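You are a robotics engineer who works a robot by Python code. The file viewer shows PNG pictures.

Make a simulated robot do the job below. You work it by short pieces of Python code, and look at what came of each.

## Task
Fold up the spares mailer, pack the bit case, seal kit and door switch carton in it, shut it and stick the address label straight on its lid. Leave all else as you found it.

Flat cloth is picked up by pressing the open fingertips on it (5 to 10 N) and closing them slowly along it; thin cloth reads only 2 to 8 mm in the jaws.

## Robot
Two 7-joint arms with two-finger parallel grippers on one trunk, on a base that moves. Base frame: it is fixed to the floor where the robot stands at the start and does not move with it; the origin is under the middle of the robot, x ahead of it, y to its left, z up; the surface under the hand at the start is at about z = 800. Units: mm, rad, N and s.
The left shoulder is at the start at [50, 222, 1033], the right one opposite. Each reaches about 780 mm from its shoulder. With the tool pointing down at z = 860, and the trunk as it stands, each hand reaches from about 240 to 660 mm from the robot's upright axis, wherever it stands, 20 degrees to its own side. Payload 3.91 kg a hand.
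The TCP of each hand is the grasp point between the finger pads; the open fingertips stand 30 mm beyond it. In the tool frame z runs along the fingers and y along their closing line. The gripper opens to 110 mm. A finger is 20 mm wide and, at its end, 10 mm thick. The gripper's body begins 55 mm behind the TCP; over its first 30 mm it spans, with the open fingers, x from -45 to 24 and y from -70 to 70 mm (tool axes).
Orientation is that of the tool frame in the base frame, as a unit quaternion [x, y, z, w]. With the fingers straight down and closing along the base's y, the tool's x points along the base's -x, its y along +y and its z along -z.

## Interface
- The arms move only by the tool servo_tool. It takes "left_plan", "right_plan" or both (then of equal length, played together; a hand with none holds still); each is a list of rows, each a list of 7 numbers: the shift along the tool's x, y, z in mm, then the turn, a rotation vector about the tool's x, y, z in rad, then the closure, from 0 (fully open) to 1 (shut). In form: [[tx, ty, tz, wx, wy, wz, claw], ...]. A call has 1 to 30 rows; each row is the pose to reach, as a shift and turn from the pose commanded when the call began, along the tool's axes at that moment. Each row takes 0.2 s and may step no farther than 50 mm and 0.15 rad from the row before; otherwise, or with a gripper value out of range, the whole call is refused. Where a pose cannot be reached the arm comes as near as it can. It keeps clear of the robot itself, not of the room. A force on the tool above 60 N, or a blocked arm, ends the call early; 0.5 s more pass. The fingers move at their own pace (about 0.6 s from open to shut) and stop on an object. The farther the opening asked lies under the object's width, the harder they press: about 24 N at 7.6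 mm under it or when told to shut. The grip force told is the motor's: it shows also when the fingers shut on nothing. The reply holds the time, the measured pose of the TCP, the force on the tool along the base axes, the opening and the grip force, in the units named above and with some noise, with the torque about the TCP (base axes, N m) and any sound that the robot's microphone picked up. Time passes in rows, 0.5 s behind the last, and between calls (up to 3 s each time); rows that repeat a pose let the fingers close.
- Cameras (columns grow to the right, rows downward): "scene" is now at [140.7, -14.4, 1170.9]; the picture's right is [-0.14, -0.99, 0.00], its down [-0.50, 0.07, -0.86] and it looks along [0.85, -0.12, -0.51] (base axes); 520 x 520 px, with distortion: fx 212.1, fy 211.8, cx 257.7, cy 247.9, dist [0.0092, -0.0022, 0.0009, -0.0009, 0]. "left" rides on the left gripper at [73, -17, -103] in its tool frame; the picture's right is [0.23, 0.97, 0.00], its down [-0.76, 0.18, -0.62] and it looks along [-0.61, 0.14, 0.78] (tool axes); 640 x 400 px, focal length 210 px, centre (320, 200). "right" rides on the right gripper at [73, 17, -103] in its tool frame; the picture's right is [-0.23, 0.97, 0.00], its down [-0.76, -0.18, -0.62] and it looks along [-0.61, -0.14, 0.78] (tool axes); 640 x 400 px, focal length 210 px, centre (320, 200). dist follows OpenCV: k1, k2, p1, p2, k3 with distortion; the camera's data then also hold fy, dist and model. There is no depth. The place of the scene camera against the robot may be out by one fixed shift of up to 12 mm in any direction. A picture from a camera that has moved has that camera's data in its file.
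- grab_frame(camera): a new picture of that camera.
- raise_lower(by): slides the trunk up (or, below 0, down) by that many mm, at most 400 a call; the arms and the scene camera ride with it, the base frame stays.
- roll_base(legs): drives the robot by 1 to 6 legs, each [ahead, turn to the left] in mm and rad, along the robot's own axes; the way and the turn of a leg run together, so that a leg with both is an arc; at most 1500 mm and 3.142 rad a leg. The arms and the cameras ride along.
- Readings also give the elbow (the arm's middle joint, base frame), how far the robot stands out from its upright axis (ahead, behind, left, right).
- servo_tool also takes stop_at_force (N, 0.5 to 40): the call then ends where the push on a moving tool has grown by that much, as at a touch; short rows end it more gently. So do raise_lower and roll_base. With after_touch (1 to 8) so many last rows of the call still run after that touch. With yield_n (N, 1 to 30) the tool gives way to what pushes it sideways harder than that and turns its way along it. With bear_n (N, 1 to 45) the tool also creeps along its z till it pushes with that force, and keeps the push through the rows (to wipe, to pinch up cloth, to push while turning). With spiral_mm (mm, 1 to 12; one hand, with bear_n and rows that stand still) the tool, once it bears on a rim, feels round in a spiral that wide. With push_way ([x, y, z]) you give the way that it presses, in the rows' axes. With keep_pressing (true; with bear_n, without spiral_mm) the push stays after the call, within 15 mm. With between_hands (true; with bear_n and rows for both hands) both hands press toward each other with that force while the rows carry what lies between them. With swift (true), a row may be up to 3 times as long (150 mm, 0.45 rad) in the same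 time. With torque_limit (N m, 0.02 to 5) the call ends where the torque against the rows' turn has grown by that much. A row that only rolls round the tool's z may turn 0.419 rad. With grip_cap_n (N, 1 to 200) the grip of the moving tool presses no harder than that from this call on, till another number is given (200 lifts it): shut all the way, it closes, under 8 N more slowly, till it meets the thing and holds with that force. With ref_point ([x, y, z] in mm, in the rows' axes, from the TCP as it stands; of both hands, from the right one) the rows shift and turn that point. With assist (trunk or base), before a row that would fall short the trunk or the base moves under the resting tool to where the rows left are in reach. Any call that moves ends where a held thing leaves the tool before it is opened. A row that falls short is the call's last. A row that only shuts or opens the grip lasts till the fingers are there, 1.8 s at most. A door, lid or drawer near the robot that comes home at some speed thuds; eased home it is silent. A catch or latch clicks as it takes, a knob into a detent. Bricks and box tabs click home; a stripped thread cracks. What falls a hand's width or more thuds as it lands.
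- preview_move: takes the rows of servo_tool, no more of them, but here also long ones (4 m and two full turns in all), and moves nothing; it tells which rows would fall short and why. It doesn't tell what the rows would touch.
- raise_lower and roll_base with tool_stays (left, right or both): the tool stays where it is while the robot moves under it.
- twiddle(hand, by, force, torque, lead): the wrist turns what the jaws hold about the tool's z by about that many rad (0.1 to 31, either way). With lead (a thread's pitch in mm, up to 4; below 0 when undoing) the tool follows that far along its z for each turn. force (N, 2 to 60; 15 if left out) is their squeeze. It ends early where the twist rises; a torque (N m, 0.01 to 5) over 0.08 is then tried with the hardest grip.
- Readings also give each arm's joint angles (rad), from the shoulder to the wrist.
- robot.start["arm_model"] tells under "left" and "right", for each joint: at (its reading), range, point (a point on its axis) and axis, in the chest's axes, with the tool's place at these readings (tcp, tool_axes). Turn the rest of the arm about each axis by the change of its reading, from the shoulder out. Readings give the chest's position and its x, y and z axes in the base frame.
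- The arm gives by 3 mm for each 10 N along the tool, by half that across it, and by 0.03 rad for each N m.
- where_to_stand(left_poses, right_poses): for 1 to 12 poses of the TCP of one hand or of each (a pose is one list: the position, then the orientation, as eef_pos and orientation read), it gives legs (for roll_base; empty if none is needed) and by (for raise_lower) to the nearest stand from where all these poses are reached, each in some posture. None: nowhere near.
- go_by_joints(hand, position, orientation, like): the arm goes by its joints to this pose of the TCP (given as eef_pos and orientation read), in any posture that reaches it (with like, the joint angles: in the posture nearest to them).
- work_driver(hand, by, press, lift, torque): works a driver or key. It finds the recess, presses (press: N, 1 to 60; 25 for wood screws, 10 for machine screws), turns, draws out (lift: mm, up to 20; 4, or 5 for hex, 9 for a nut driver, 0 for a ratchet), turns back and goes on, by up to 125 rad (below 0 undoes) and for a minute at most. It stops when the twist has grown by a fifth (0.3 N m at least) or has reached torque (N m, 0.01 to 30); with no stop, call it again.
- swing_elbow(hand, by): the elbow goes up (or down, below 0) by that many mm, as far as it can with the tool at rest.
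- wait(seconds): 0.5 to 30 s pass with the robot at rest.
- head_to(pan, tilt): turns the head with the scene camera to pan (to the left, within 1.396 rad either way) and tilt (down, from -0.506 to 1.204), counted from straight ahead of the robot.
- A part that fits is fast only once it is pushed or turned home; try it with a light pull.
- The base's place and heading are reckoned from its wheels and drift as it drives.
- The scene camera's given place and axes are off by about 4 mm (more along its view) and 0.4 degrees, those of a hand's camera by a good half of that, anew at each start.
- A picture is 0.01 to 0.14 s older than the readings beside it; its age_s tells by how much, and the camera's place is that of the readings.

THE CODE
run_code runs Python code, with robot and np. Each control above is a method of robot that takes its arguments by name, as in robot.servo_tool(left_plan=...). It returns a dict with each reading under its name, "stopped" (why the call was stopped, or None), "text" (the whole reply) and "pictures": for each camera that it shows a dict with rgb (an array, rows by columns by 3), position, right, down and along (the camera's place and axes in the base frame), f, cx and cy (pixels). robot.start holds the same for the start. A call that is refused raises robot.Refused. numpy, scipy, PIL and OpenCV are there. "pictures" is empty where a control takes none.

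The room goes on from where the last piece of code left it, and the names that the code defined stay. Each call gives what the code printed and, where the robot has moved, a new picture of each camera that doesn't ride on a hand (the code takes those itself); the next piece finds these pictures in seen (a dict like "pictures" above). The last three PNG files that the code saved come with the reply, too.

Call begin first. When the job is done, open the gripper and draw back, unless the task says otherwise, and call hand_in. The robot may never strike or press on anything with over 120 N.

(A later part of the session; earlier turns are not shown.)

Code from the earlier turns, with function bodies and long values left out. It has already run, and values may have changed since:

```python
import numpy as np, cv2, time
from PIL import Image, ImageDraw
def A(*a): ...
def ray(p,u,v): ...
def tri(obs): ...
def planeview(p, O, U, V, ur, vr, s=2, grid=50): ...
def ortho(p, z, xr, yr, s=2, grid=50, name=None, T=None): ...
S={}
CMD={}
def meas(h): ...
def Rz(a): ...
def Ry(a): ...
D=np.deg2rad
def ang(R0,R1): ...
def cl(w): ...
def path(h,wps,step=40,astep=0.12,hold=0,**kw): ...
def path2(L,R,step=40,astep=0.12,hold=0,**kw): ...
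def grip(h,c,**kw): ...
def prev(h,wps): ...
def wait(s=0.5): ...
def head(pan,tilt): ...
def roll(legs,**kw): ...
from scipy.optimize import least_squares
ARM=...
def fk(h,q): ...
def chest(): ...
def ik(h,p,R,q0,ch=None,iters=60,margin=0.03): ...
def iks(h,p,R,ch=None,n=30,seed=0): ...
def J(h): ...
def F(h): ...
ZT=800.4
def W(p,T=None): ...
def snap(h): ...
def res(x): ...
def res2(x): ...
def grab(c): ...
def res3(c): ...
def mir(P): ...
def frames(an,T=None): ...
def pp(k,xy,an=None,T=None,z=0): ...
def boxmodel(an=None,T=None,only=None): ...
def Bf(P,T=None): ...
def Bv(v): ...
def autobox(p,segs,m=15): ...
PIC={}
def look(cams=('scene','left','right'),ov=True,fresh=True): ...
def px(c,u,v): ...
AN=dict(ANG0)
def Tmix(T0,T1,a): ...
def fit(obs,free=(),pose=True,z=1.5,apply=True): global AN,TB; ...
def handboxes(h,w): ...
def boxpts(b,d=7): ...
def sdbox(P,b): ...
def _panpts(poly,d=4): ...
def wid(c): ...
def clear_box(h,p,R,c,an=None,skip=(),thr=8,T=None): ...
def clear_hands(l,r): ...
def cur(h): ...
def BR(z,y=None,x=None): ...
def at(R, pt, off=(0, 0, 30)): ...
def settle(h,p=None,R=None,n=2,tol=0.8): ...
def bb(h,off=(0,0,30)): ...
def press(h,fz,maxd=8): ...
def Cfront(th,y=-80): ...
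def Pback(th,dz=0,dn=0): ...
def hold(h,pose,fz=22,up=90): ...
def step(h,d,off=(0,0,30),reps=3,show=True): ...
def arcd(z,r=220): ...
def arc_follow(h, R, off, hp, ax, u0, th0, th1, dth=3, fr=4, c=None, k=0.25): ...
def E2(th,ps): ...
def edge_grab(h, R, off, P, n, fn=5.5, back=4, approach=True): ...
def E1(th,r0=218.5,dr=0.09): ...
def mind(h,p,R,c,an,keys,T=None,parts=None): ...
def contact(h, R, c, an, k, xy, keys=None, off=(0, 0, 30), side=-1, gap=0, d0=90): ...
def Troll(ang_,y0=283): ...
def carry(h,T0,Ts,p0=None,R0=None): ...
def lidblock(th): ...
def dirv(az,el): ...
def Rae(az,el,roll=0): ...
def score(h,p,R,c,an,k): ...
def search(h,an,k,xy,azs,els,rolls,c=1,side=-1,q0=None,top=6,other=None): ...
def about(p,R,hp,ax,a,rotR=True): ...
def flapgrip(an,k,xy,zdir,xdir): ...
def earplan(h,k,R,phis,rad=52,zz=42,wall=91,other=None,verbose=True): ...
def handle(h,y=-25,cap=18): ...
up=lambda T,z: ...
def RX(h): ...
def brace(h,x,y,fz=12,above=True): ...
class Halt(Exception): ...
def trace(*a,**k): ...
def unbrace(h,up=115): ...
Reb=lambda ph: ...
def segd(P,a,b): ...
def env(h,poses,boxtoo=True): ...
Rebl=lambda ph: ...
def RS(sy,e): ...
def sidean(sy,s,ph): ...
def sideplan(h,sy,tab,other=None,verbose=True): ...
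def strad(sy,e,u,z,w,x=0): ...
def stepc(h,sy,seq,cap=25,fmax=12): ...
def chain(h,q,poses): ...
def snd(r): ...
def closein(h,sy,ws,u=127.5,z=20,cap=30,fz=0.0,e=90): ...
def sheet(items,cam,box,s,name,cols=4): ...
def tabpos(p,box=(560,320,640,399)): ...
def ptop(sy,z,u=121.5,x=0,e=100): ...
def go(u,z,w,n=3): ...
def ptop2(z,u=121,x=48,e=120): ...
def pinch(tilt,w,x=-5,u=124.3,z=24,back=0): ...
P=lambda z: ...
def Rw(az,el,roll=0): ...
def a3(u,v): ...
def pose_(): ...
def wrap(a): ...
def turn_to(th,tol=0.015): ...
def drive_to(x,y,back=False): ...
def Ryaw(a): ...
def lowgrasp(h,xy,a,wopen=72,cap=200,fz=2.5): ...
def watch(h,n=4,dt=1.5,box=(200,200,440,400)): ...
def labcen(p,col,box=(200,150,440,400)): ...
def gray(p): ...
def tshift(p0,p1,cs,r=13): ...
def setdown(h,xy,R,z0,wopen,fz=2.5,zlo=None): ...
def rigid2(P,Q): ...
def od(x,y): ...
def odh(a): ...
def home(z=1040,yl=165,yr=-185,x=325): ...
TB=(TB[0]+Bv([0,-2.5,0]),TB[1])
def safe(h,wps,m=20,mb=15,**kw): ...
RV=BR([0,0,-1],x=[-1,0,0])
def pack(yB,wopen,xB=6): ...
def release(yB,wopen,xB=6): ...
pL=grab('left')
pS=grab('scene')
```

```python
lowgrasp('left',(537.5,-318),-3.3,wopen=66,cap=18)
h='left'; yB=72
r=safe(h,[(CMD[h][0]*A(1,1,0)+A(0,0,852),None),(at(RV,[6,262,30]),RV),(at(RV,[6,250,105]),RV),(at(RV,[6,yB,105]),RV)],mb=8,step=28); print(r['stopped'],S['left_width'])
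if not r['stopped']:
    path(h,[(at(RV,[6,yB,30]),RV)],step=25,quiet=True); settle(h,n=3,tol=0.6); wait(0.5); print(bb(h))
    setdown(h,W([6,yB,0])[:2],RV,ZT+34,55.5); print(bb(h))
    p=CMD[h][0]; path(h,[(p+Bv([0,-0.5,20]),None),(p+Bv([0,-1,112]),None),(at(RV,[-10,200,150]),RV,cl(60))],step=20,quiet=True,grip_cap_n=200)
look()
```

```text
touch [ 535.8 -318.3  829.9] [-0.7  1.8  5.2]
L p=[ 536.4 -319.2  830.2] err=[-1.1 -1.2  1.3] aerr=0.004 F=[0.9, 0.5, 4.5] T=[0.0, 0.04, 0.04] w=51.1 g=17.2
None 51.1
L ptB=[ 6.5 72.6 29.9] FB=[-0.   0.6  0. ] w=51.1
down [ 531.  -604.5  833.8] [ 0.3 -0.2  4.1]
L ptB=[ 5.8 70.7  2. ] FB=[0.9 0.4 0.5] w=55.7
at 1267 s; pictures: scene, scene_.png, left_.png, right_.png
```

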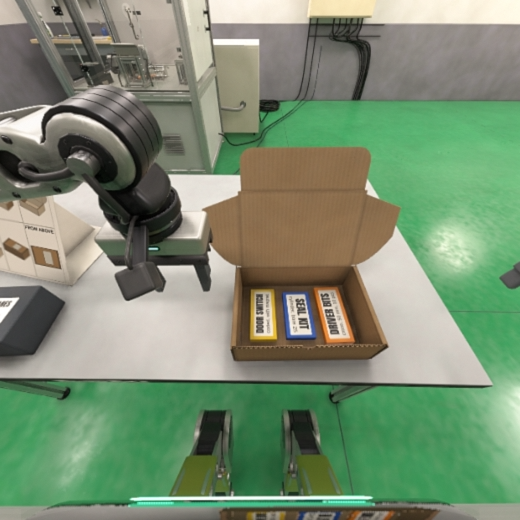

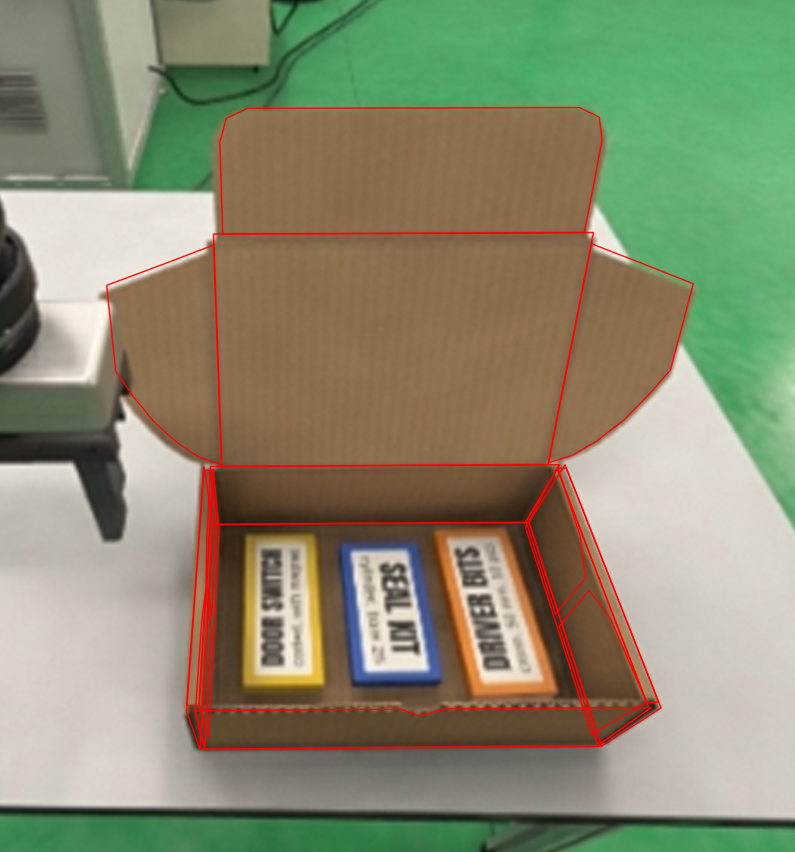

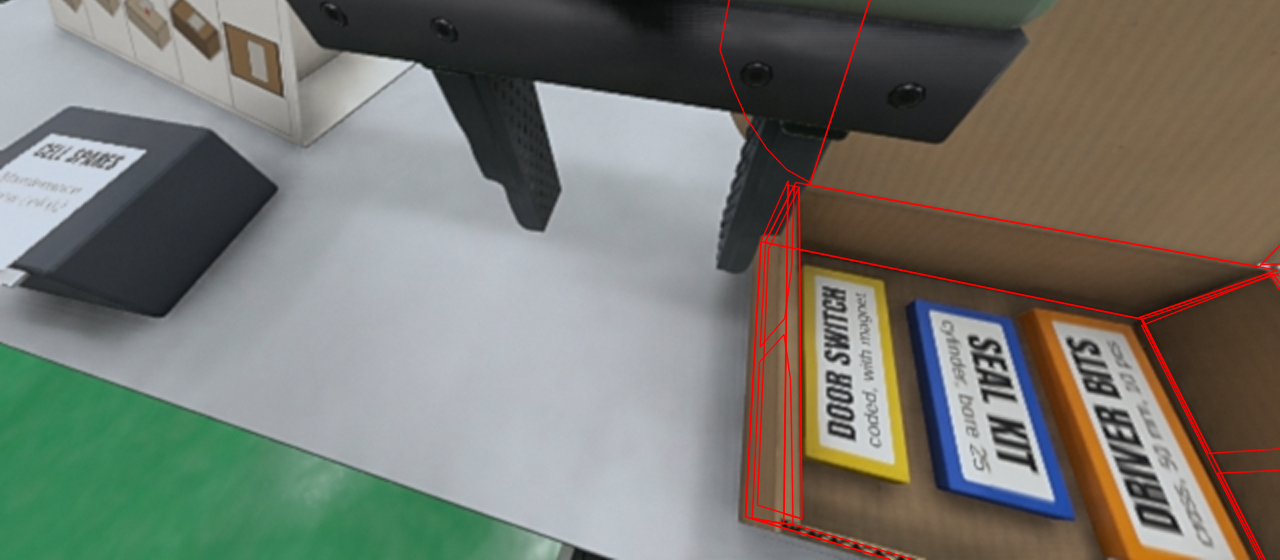

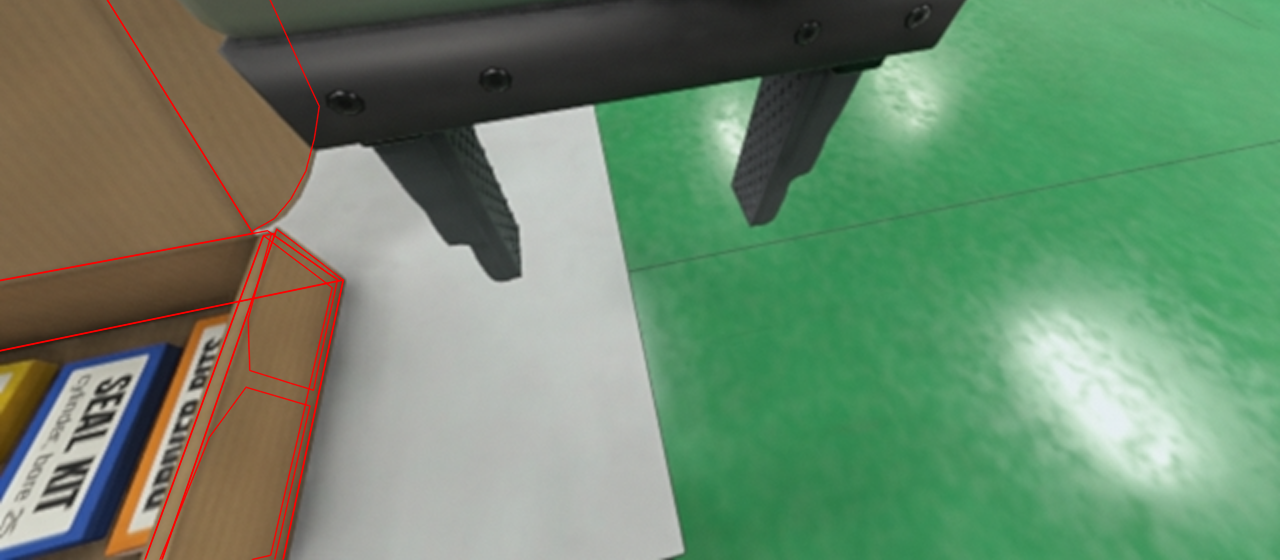

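```python
AN.update(lid=-26,dustR=0,dustL=0,tuck=0)
RL_=Rae(-8,50,180); RR_=Rae(8,50,180)
path2([(at(RL_,[-5,120,150]),RL_,cl(110))],[(at(RR_,[-5,-120,150]),RR_,cl(110))],quiet=True)
look()
```

```text
Traceback (most recent call last):
  File "code184", line 3, in <module>
    path2([(at(RL_,[-5,120,150]),RL_,cl(110))],[(at(RR_,[-5,-120,150]),RR_,cl(110))],quiet=True)
    ~~~~~^^^^^^^^^^^^^^^^^^^^^^^^^^^^^^^^^^^^^^^^^^^^^^^^^^^^^^^^^^^^^^^^^^^^^^^^^^^^^^^^^^^^^^^
  File "code22", line 11, in play
    if 'every row is in reach' not in r['text'] or 'short' in r['text']: raise RuntimeError('PREVIEW: '+r['text'])
                                                                         ^^^^^^^^^^^^^^^^^^^^^^^^^^^^^^^^^^^^^^^^^
RuntimeError: PREVIEW: left hand would fall short: row 5, 6 (row 5: joint 4 at its end (1 is at the shoulder); short by 11.0 mm and 0.105 rad; the last pose is in reach with the trunk moved by 50.0 mm; with assist the robot looks for a place from which the rows are in reach)
right hand would fall short: row 3, 4, 5, 6 (row 3: joint 4 at its end (1 is at the shoulder); short by 15.0 mm and 0.052 rad; the last pose is in reach with the trunk moved by -250.0 mm; with assist the robot looks for a place from which the rows are in reach)
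at 1267 s; pictures: scene
```

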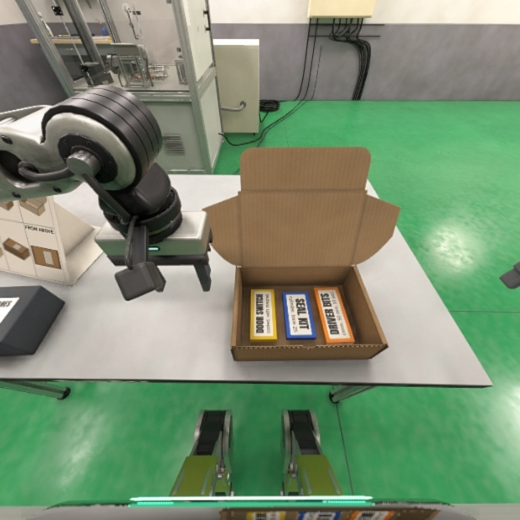

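```python
roll([[-110,0]]); head(-0.1,0.7)
RL_=Rae(-10,48,180); RR_=Rae(10,48,180)
path2([(at(RL_,[-5,110,170]),RL_,cl(110))],[(at(RR_,[-5,-110,170]),RR_,cl(110))],quiet=True)
look()
```

```text
None [105.3, -566.9, -0.051]
at 1273 s; pictures: scene, scene_.png, left_.png, right_.png
```

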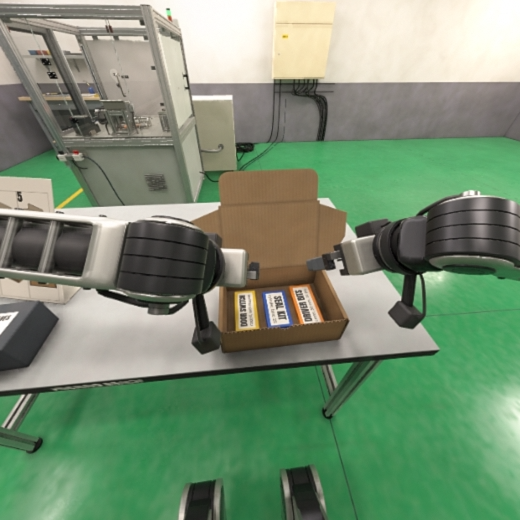

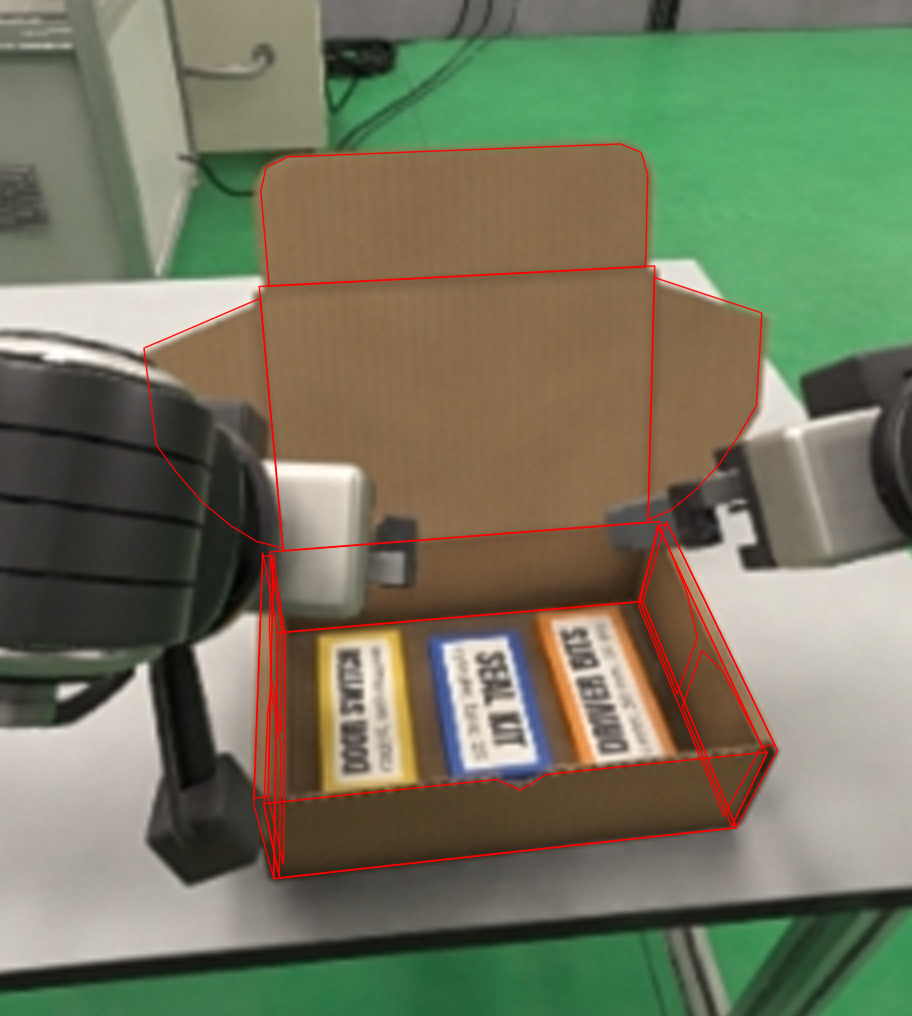

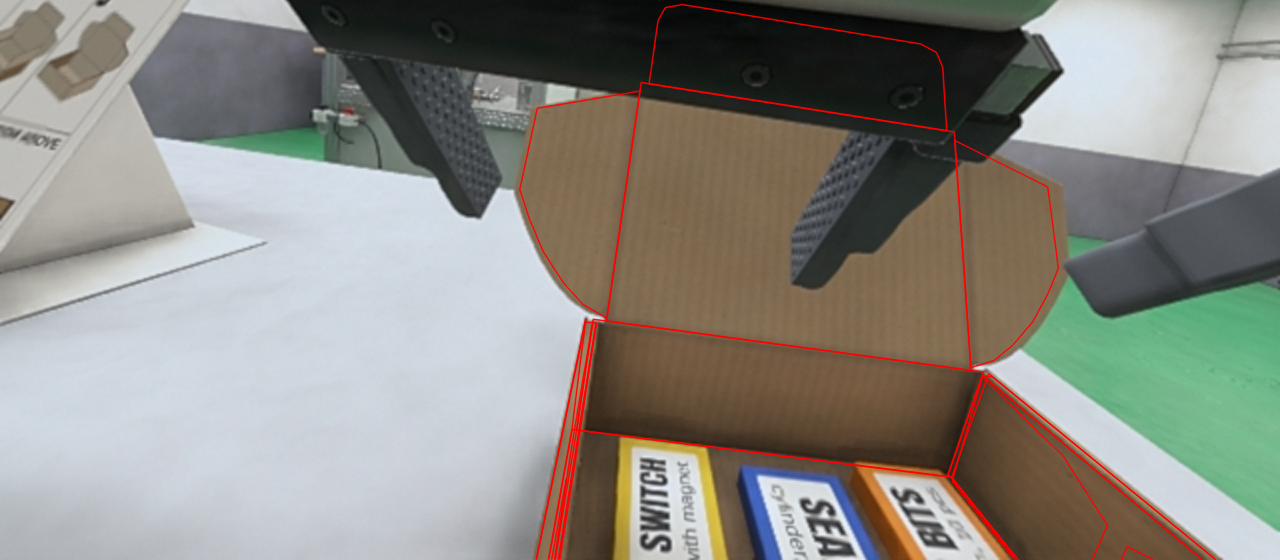

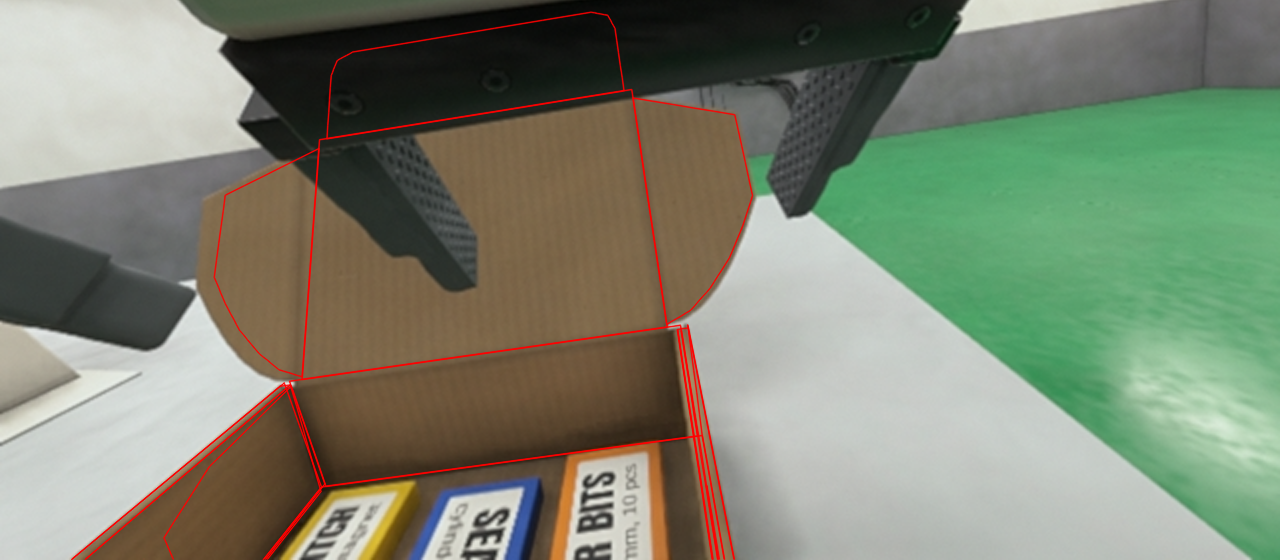

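```python
def T3(*o): 
    X,r=tri([px(*a) for a in o]); return np.round(Bf(X),1),r
print('dustL corner',T3(('left',538,107),('right',204,200),('scene',144,352)),np.round(Bf(pp('dustL',(282,181))),1))
print('dustR corner',T3(('left',1064,186),('right',737,116),('scene',765,314)),np.round(Bf(pp('dustR',(282,-181))),1))
print('notchL',T3(('left',606,319),('right',296,380)),'notchR',T3(('left',972,368),('right',667,326)))
print('botL',T3(('left',586,431),('right',324,486)),'botR',T3(('left',948,476),('right',688,437)))
t,Rk=frames(AN)['lid']; O=t+Rk@A(156,0,1.5)
ims=[planeview(PIC[c],O,-Rk[:,1],-Rk[:,0],(-200,200),(-240,15),s=3) for c in ('scene','left','right')]
def gridim(im,ur,vr,s,g=20):
    ov=im.copy()
    for u in np.arange(np.ceil(ur[0]/g)*g,ur[1],g): c=int((u-ur[0])*s); cv2.line(ov,(c,0),(c,im.shape[0]),(0,0,255),1); cv2.putText(im,str(int(u)),(c+1,12),0,0.4,(255,0,0),1)
    for v in np.arange(np.ceil(vr[0]/g)*g,vr[1],g): r=int((v-vr[0])*s); cv2.line(ov,(0,r),(im.shape[1],r),(0,0,255),1); cv2.putText(im,str(int(v)),(1,r-2),0,0.4,(255,0,0),1)
    return cv2.addWeighted(ov,0.25,im,0.75,0)
for im,n in zip(ims,'abc'): Image.fromarray(gridim(im,(-200,200),(-240,15),3)).save(n+'.png')
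```

```text
dustL corner (array([120.4, 177.6, 195.4]), [1.2, 2.9, 2.8]) [132.9 181.  191.4]
dustR corner (array([ 125.4, -179.7,  194.9]), [2.2, 2.3, 2.4]) [ 132.9 -181.   191.4]
notchL (array([ 76.2, 113.7,  81.3]), [0.5, 0.5]) notchR (array([  78.9, -113.8,   80.2]), [0.4, 0.4])
botL (array([ 73.3, 115.4,   7.8]), [0.1, 0.1]) botR (array([  73.8, -115.8,    7.4]), [0.1, 0.1])
at 1273 s; pictures: a.png, b.png, c.png
```

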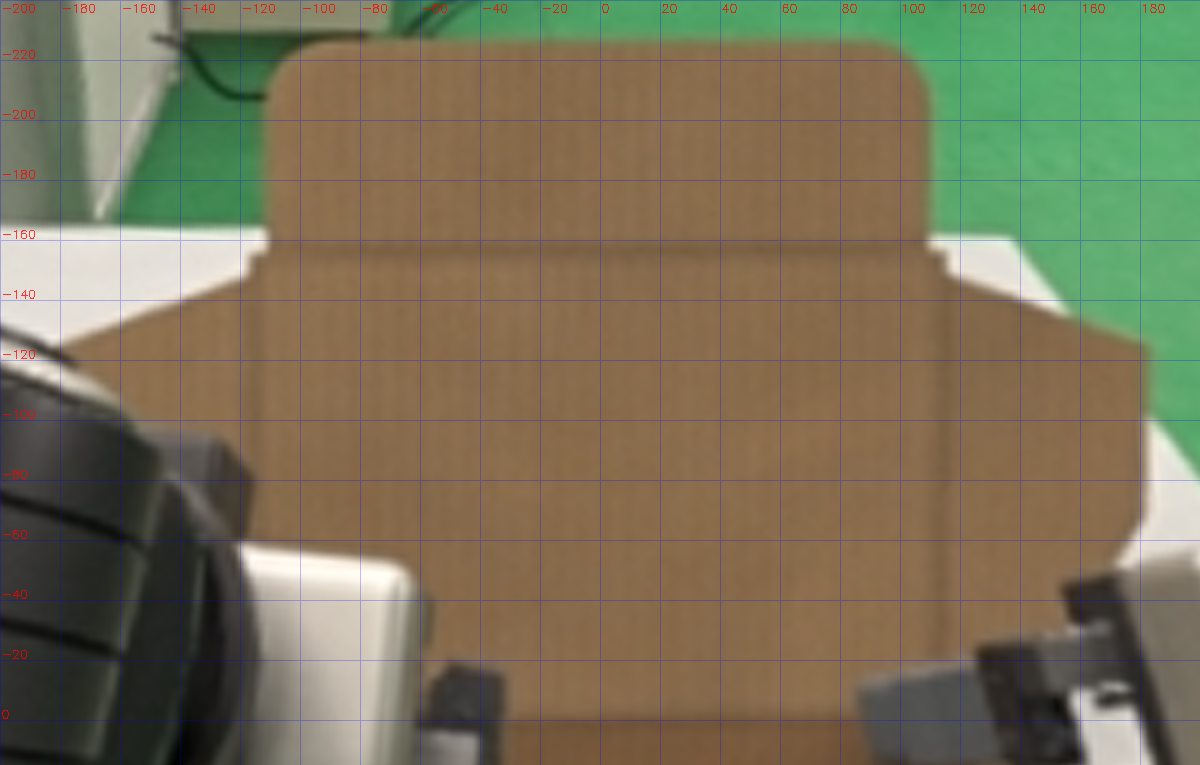

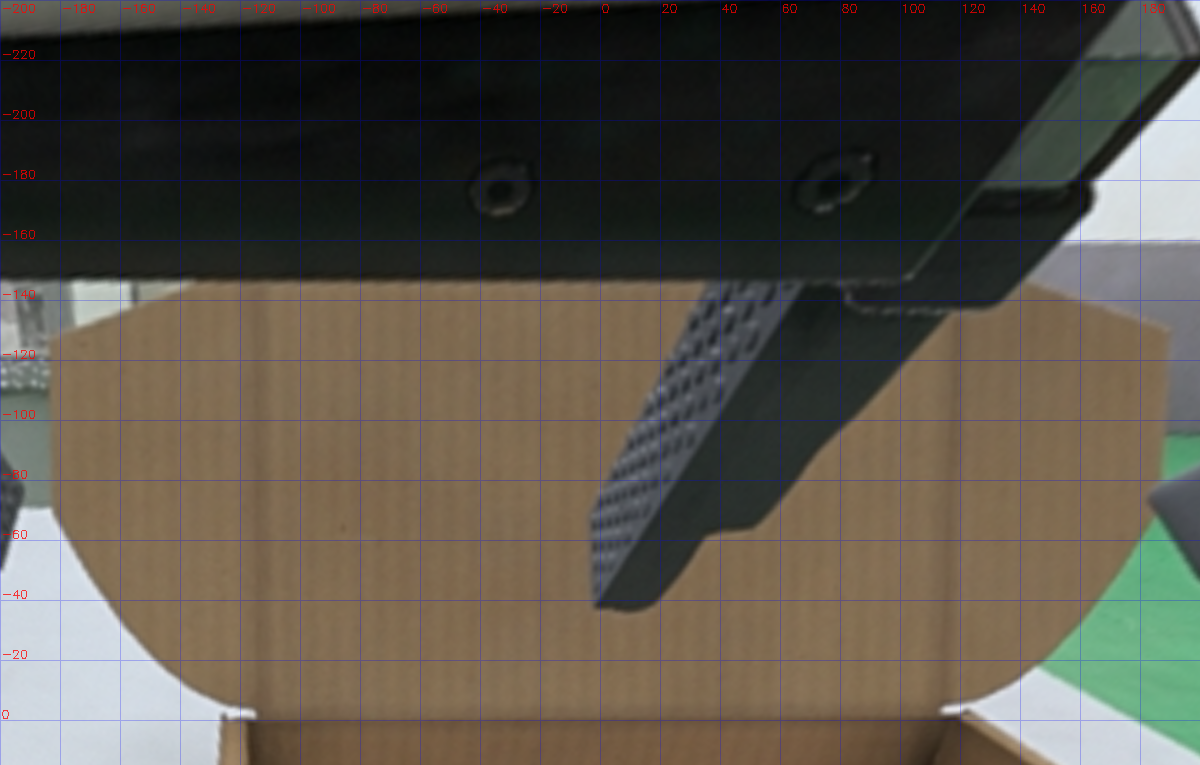

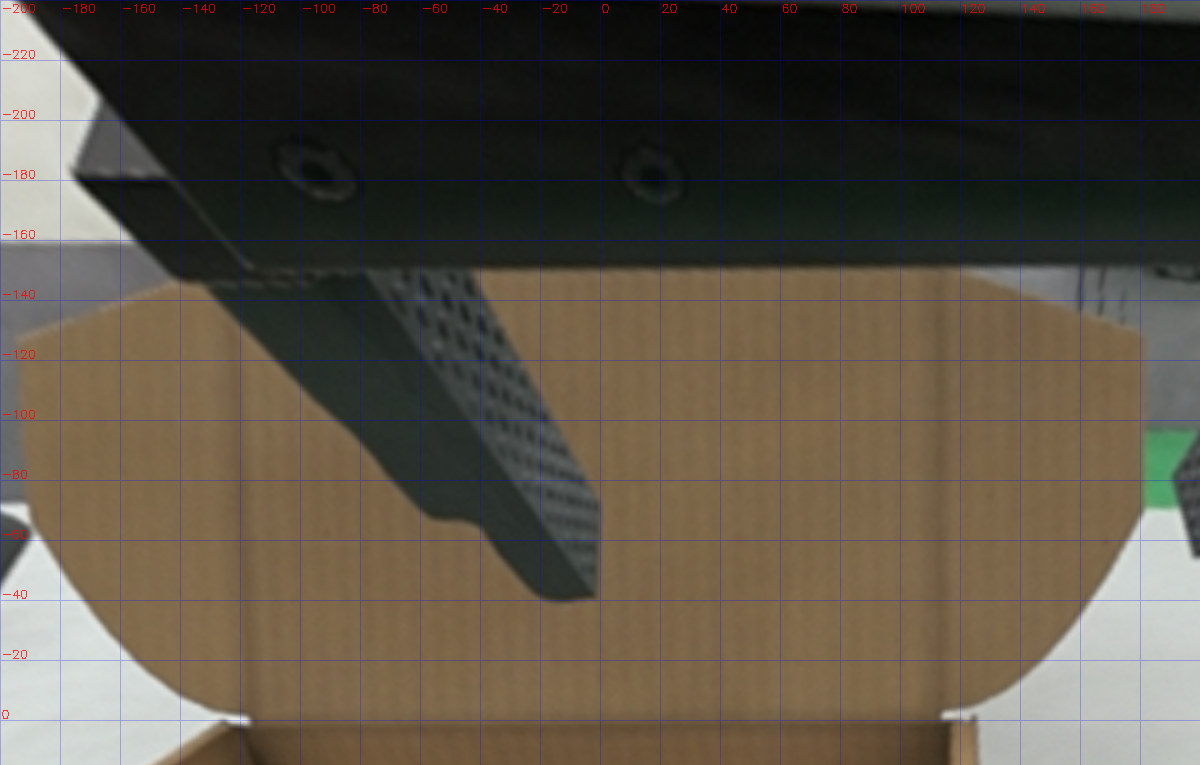

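```python
AN.update(lid=-24,dustR=1,dustL=2,tuck=0)
def lidan(th,be=None,al=None):
    an=dict(AN); an['lid']=180-th-an['back']
    if be is not None: an['tuck']=be
    if al is not None: an['dustL']=an['dustR']=al
    return an
th0=180-AN['back']-AN['lid']; print(th0)
def tuckpose(th,be,sx,d=40,yy=-88,back=0,c=1):
    p,R=flapgrip(lidan(th,be),'tuck',(312+d,yy),(0,1,0),(sx,0,0)); return (p-R[:,2]*back,R,c)
SEQ=[(th0+(52-th0)*a,105*a) for a in np.linspace(0,1,13)]
for sx in (1,-1):
    Pp=[tuckpose(t,b,sx) for t,b in SEQ]
    print(sx,[(i,{k:v for k,v in clear_box('right',*x,an=lidan(*SEQ[i]),thr=10).items() if not k.startswith('tuck:tip')}) for i,x in enumerate(Pp) if i%3==0])
    for mg,q,pts in iks('right',Pp[0][0],Pp[0][1],n=30)[:6]:
        m2,q2=chain('right',q,Pp); print('  ',round(mg,2),np.round(q,2),np.round(pts[3]),m2,np.round(q2,2))
print(J('right'),S['chest position'])
```

```text
113.5
1 [(0, {'tuck:fin+': 3.5, 'tuck:fin-': 3.5}), (3, {'tuck:fin+': 3.5, 'tuck:fin-': 3.5}), (6, {'tuck:fin+': 3.5, 'tuck:fin-': 3.5, 'dustR:body': 7.0}), (9, {'tuck:fin+': 3.5, 'tuck:fin-': 3.5, 'dustR:body': -4.4}), (12, {'tuck:fin+': 3.5, 'tuck:fin-': 3.5, 'dustR:body': -8.5})]
   0.36 [ 1.14  0.51 -0.64  0.66 -0.77  1.65 -1.07] [ 379. -940. 1047.] -1 [ 0.36  0.15  0.44  1.73 -1.33  1.98 -2.97]
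   0.36 [ 1.14  0.51 -0.62  0.66 -0.79  1.65 -1.07] [ 380. -939. 1046.] -1 [ 0.36  0.15  0.44  1.73 -1.33  1.98 -2.97]
   0.35 [ 1.13  0.5  -0.6   0.66 -0.81  1.66 -1.06] [ 380. -938. 1045.] -1 [ 0.36  0.15  0.44  1.73 -1.33  1.98 -2.97]
   0.24 [ 1.08  0.39 -0.2   0.66 -1.18  1.77 -0.99] [ 387. -913. 1029.] -1 [ 0.36  0.15  0.44  1.73 -1.33  1.98 -2.97]
   0.23 [ 1.61  0.58 -2.19  0.66 -2.64 -1.59  1.65] [ 389. -953. 1141.] 0.03 [ 1.74  1.17 -2.38  1.71 -2.83 -1.17 -1.65]
   0.14 [ 1.07  0.28  0.11  0.66  1.66 -1.87  2.18] [ 395. -890. 1024.] 0.03 [ 0.27  0.16  0.43  1.71  1.81 -1.98 -0.43]
-1 [(0, {'tuck:fin+': 3.5, 'tuck:fin-': 3.5}), (3, {'tuck:fin+': 3.5, 'tuck:fin-': 3.5}), (6, {'tuck:fin+': 3.5, 'tuck:fin-': 3.5}), (9, {'tuck:fin+': 3.5, 'tuck:fin-': 3.5}), (12, {'tuck:fin+': 3.5, 'tuck:fin-': 3.5, 'dustR:body': -7.0})]
   0.44 [ 1.56  0.6  -2.02  0.66  0.37  1.57  1.7 ] [ 386. -958. 1131.] 0.44 [ 1.18  1.26 -1.66  1.71  0.02  1.13 -1.41]
   0.39 [ 1.18  0.55 -0.82  0.66 -0.62  1.61  2.03] [ 378. -948. 1056.] 0.39 [ 0.15  0.69 -0.03  1.71 -0.88  1.47 -0.68]
   0.39 [ 1.17  0.54 -0.77  0.66 -0.66  1.62  2.04] [ 378. -945. 1054.] 0.39 [ 0.15  0.65  0.02  1.71 -0.92  1.51 -0.65]
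   0.37 [ 1.15  0.52 -0.68  0.66  2.4  -1.64 -1.08] [ 379. -941. 1049.] -1 [ 0.36  0.15  0.44  1.73  1.81 -1.98 -2.97]
   0.36 [ 1.14  0.51 -0.64  0.66 -0.78  1.65  2.07] [ 380. -940. 1047.] 0.36 [ 0.16  0.53  0.11  1.71 -1.02  1.61 -0.59]
   0.35 [ 1.14  0.51 -0.61  0.66  2.34 -1.65 -1.07] [ 380. -938. 1045.] -1 [ 0.36  0.15  0.44  1.73  1.81 -1.98 -2.97]
[ 1.255  1.192 -1.258  2.491  0.853 -1.335  1.141] [102.9, -565.0, 1142.4]
at 1273 s; pictures: none, as the robot has not moved
```

```python
def tuckpose(th,be,d=38,yy=-86,back=0,c=1,tl=25):
    a=D(tl); p,R=flapgrip(lidan(th,be),'tuck',(312+d,yy),(-np.sin(a),np.cos(a),0),(np.cos(a),np.sin(a),0)); return (p-R[:,2]*back,R,c)
Pp=[tuckpose(t,b) for t,b in SEQ]
print([(i,{k:v for k,v in clear_box('right',*x,an=lidan(*SEQ[i]),thr=14).items() if not k.startswith(('tuck:tip','tuck:fin'))}) for i,x in enumerate(Pp) if i%3==0])
pre=tuckpose(th0,0,back=50,c=cl(34))
mid=(at(RV,[20,-300,220]),Rae(70,35,180),cl(34))
for rl in (180,135,90,-135,-90):
    Rm=Rae(70,35,rl); print(rl,round(ang(CMD['right'][1],Rm),2),round(ang(Rm,pre[1]),2))
for mg,q,pts in iks('right',Pp[0][0],Pp[0][1],n=30)[:8]:
    m2,q2=chain('right',q,Pp); print('  ',round(mg,2),np.round(q,2),np.round(pts[3]),m2,np.round(q2,2))
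```

```text
[(0, {}), (3, {}), (6, {}), (9, {}), (12, {'dustR:body': 8.5})]
180 1.07 2.96
135 1.68 2.21
90 2.37 1.46
-135 0.8 2.56
-90 1.14 1.81
at 1273 s; pictures: none, as the robot has not moved
```

```python
def chain(h,q,poses,ch=None):
    m=ARM[h]; mg=9
    for p,R,c in poses:
        q,e,pts=ik(h,p,R,q,ch)
        if e>3e-3: return -1,q
        mg=min(mg,np.minimum(q-m['rng'][:,0],m['rng'][:,1]-q).min())
    return round(mg,2),q
cp,cR=chest()
for tl,d,yy in ((15,44,-89),(22,40,-87)):
    Pp=[tuckpose(t,b,d=d,yy=yy,tl=tl) for t,b in SEQ]; pre=tuckpose(th0,0,d=d,yy=yy,tl=tl,back=45,c=cl(34))
    print(tl,{k:v for k,v in clear_box('right',*Pp[-1],an=lidan(*SEQ[-1]),thr=14).items() if not k.startswith(('tuck:tip','tuck:fin'))})
    for dx,dz in ((50,0),(90,0),(50,60)):
        ch=(cp+A(dx,0,dz),cR); out=[]
        for mg,q,pts in iks('right',pre[0],pre[1],ch,n=24):
            m2,q2=chain('right',q,Pp,ch)
            if q[5]<0: out.append((m2,np.round(q,2),np.round(q2,2)))
        out.sort(key=lambda x:-x[0]); print('  ',dx,dz,out[:1])
```

```text
15 {'dustR:body': 1.0}
   50 0 [(np.float64(0.16), array([ 1.12,  0.52, -0.25,  0.8 ,  1.91, -1.95,  2.26]), array([-0.02,  0.07,  0.54,  1.9 ,  1.97, -1.83, -0.48]))]
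   90 0 [(np.float64(0.03), array([ 0.93,  0.55, -0.09,  1.11,  1.93, -1.95,  2.42]), array([-0.07, -0.06,  0.68,  2.01,  1.98, -1.98, -0.42]))]
   50 60 [(np.float64(0.21), array([ 1.05,  0.54, -0.34,  0.75,  1.95, -1.9 ,  2.11]), array([-0.11,  0.16,  0.43,  1.73,  2.  , -1.78, -0.74]))]
22 {'dustR:body': 5.9}
   50 0 [(np.float64(0.15), array([ 1.22,  0.53, -0.41,  0.75,  1.92, -1.97,  2.23]), array([-0.12,  0.09,  0.48,  1.92,  2.06, -1.67, -0.56]))]
   90 0 [(np.float64(0.16), array([ 1.03,  0.61, -0.28,  1.07,  1.98, -1.94,  2.4 ]), array([-0.17, -0.03,  0.61,  2.02,  2.05, -1.81, -0.5 ]))]
   50 60 [(np.float64(0.19), array([ 1.13,  0.54, -0.46,  0.72,  1.92, -1.92,  2.1 ]), array([-0.17,  0.16,  0.39,  1.73,  2.09, -1.67, -0.8 ]))]
at 1273 s; pictures: none, as the robot has not moved
```

```python
def jposes(h,q1,c,n=None,q0=None):
    q0=J(h) if q0 is None else q0; cp,cR=chest(); n=n or max(3,int(np.abs(q1-q0).max()/0.2)); out=[]
    for a in np.linspace(0,1,n+1)[1:]:
        t,Rq,pts,axs=fk(h,q0*(1-a)+q1*a); out.append((cR@t+cp,cR@Rq,c))
    return out
path2([(at(RV,[-60,230,150]),RV,cl(60))],[(at(RV,[-30,-300,200]),RV,cl(34))],quiet=True)
roll([[70,0]])
TK=dict(d=41,yy=-88,tl=22)
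pre=tuckpose(th0,0,back=45,c=cl(34),**TK)
q,e,pts=ik('right',pre[0],pre[1],A(1.1,0.6,-0.4,0.95,1.98,-1.9,2.3)); print(np.round(q,2),e,J('right'))
JP=jposes('right',q,cl(34))
for x in JP: print(np.round(Bf(x[0])),clear_box('right',*x,thr=30))
print(prev('right',JP+[pre]+[tuckpose(t,b,**TK) for t,b in SEQ]))
```

```text
None [170.6, -569.1, -0.06]
[ 1.14  0.59 -0.4   0.93  1.99 -1.92  2.32] 2.136798344664862e-05 [ 1.422  1.295 -1.131  1.817  1.606 -1.864  0.511]
[  61. -286.  241.] {}
[  80. -269.  251.] {}
[  98. -252.  260.] {}
[ 113. -234.  269.] {}
[ 127. -217.  275.] {}
[ 139. -201.  281.] {}
[ 150. -185.  284.] {}
[ 160. -171.  285.] {}
[ 168. -158.  284.] {'tuck:tip+': 25.9, 'tuck:tip-': 25.9}
every row is in reach
at 1276 s; pictures: scene
```

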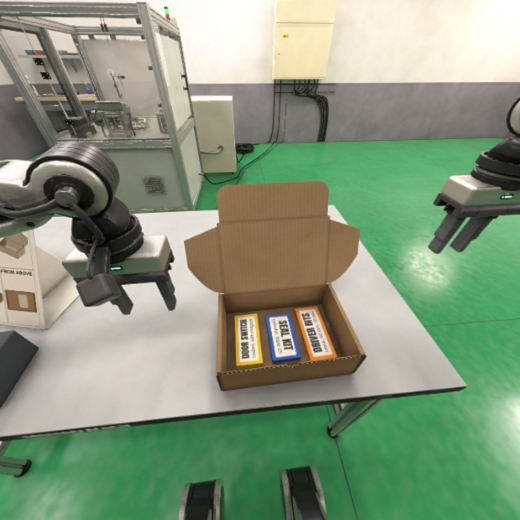

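```python
path('right',JP[:-1]+[pre],quiet=True); settle('right'); look()
```

```text
at 1284 s; pictures: scene, scene_.png, left_.png, right_.png
```

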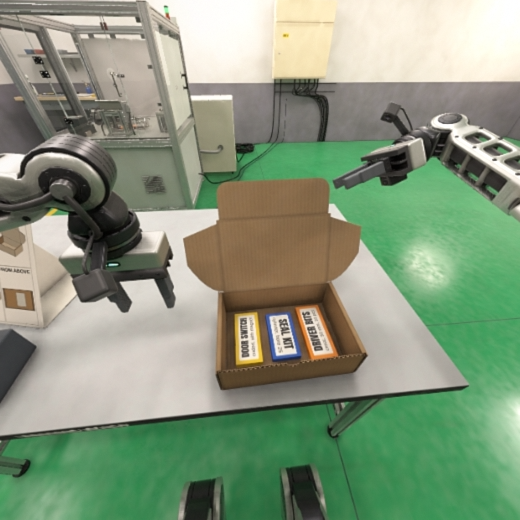

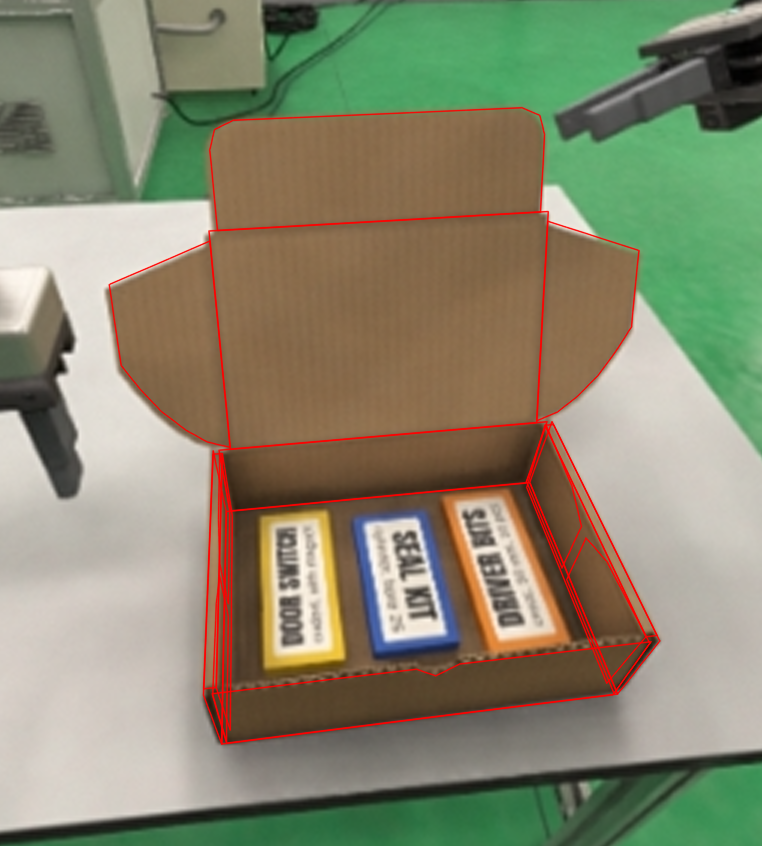

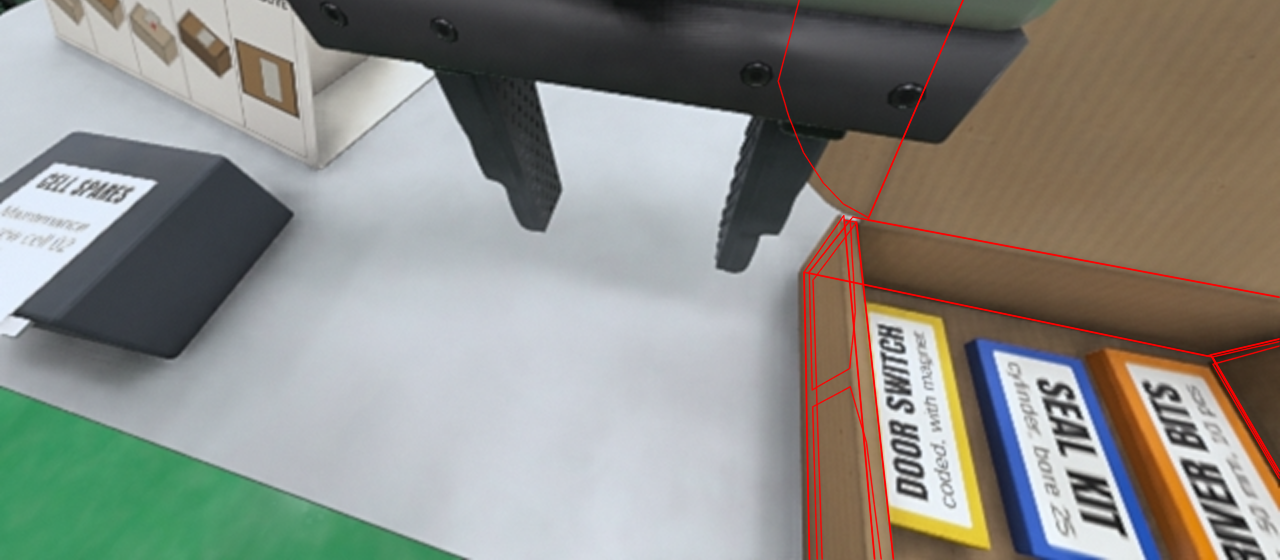

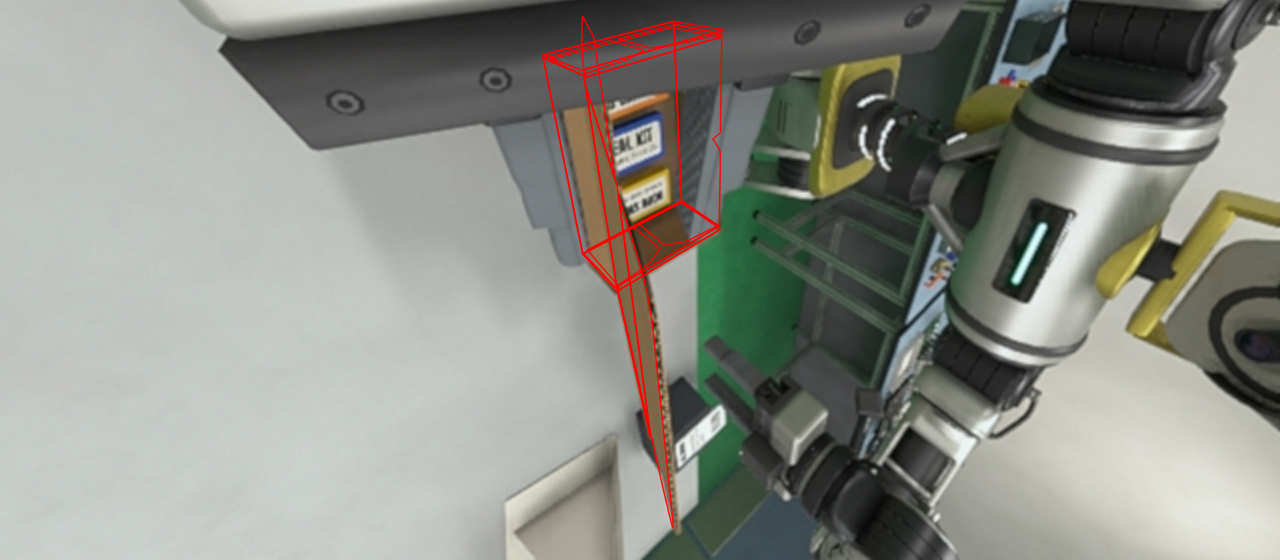

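```python
g=tuckpose(th0,0,c=cl(34),**TK)
path('right',[g],step=15,quiet=True); settle('right'); grip('right',1)
SEQ=[(th0+(52-th0)*a,105*a) for a in np.linspace(0,1,19)]
try:
    trace('right',[tuckpose(t,b,**TK) for t,b in SEQ[1:10]],reps=0,fmax=8,other=False)
    AN.update(lidan(*SEQ[9]))
except Halt as e: print('halt',e)
look(('scene','left'))
```

```text
R p=[ 678.5 -797.9 1067.6] err=[ 0.7  0.2 -1.4] aerr=0.002 F=[-0.5, 0.5, 0.1] T=[0.02, 0.0, -0.04] w=2.1 g=24.4
R ptB=[142.1 -85.1 263.9] FB=[-1.1  0.5 -0.7] w=2.3  
R ptB=[127.9 -86.8 268.9] FB=[0.3 0.8 0.5] w=2.3  
R ptB=[112.4 -86.2 271.3] FB=[-1.5  0.5  3.3] w=2.3  
R ptB=[ 95.4 -86.5 272.7] FB=[-1.3 -0.3  1.2] w=2.3  
R ptB=[ 80.6 -85.9 271.7] FB=[-0.6  0.1 -1.2] w=2.0  
R ptB=[ 67.  -87.3 270.1] FB=[-0.7  1.  -1.1] w=2.2  
R ptB=[ 51.7 -85.8 264.1] FB=[ 0.1  0.6 -1.7] w=2.3  
R ptB=[ 38.2 -87.2 261.1] FB=[-1.1 -0.1 -1.8] w=2.3  
R ptB=[ 24.5 -86.9 255.3] FB=[-0.8 -1.2 -1.6] w=2.3
at 1296 s; pictures: scene, scene_.png, left_.png
```

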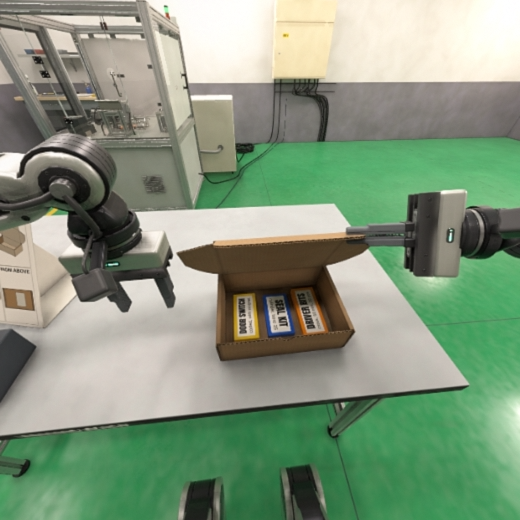

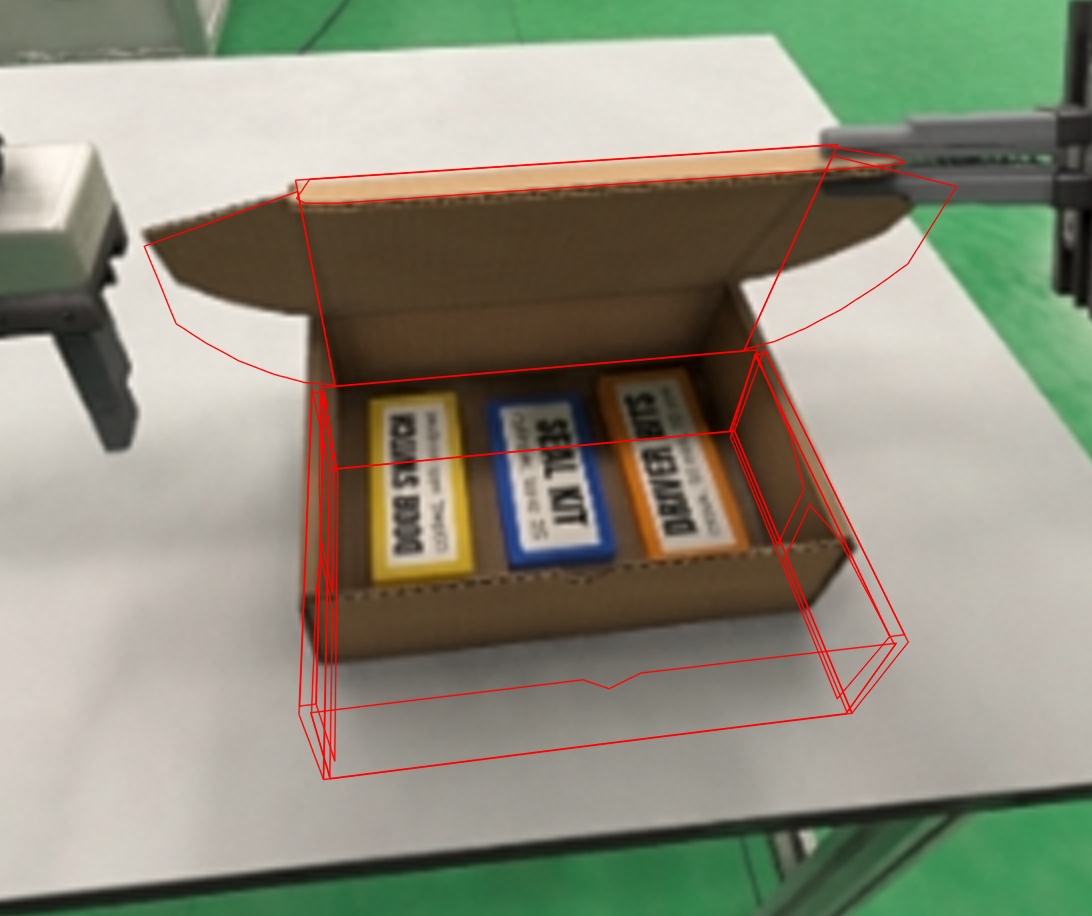

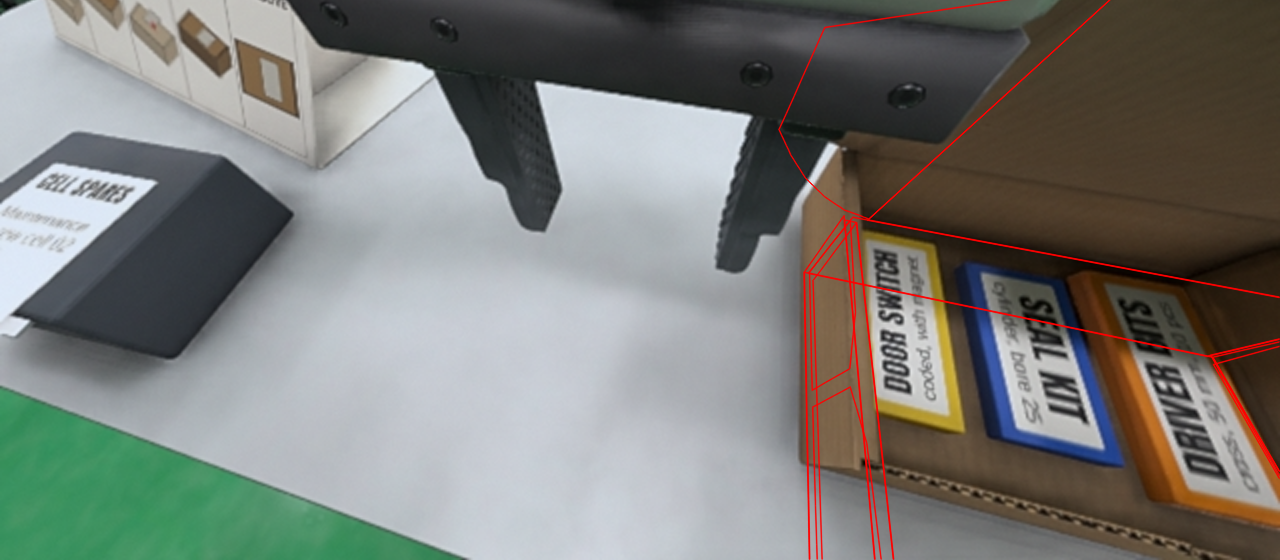

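```python
def fit6(obs,free=(),apply=False):
    global TB,AN
    O=[(px(c,u,v),k,xy) for c,u,v,k,xy in obs]
    def un(x):
        T=(TB[0]+A(x[0],x[1],x[3]),TB[1]@Rz(x[2]/200)@Ry(x[4]/200)); an=dict(AN)
        for i,k in enumerate(free): an[k]=AN[k]+x[5+i]
        return T,an
    def rs(x):
        T,an=un(x); Fr=frames(an,T); out=[]
        for (p,u,v),k,xy in O:
            P=T[0]+T[1]@A(xy) if k=='B' else Fr[k][0]+Fr[k][1]@A(xy[0],xy[1],0); d=ray(p,u,v); e=P-p['position']; out+=list(e-d*(e@d))
        return np.r_[out,x*0.003]
    s=least_squares(rs,np.zeros(5+len(free))); T,an=un(s.x)
    print('d',np.round(s.x[[0,1,3]],1),'yaw',round(np.rad2deg(s.x[2]/200),1),'pitch',round(np.rad2deg(s.x[4]/200),1),{k:round(float(an[k]),1) for k in free},'res',np.round(np.linalg.norm(rs(s.x)[:3*len(O)].reshape(-1,3),axis=1),1))
    if apply: TB,AN=T,an
    return T,an
obs=[('scene',322,663,'B',(-81,127,0)),('scene',812,606,'B',(-81,-127,0)),('scene',304,606,'B',(-81,128,79)),('scene',857,546,'B',(-81,-128,79)),('scene',310,315,'B',(80,128,79)),('scene',738,282,'B',(80,-127,79)),
('scene',290,186,'lid',(312,116)),('scene',143,233,'dustL',(282,181)),('left',801,463,'B',(-80,127,0)),('left',858,468,'B',(-81,128,79)),('left',846,150,'B',(80,128,79)),('left',803,203,'B',(81,127,0))]
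T_,an_=fit6(obs,free=('lid',))
p,R=meas('right'); Rl=frames(an_,T_)['lid'][1]; td=np.cos(D(22))*R[:,0]-np.sin(D(22))*R[:,2]; print('tuck bend',np.rad2deg(np.arctan2(td@Rl[:,2],td@Rl[:,0])),S['right_wrist_torque'],F('right'))
```

```text
d [51.1 -2.8  3.1] yaw 0.4 pitch -5.2 {'lid': 17.6} res [2.7 2.  1.9 2.6 1.5 2.6 0.5 1.6 3.  0.9 3.8 1.3]
tuck bend 36.11509853764708 [0.05, 0.28, 0.09] [-0.8 -0.3 -0.9]
at 1296 s; pictures: none, as the robot has not moved
```

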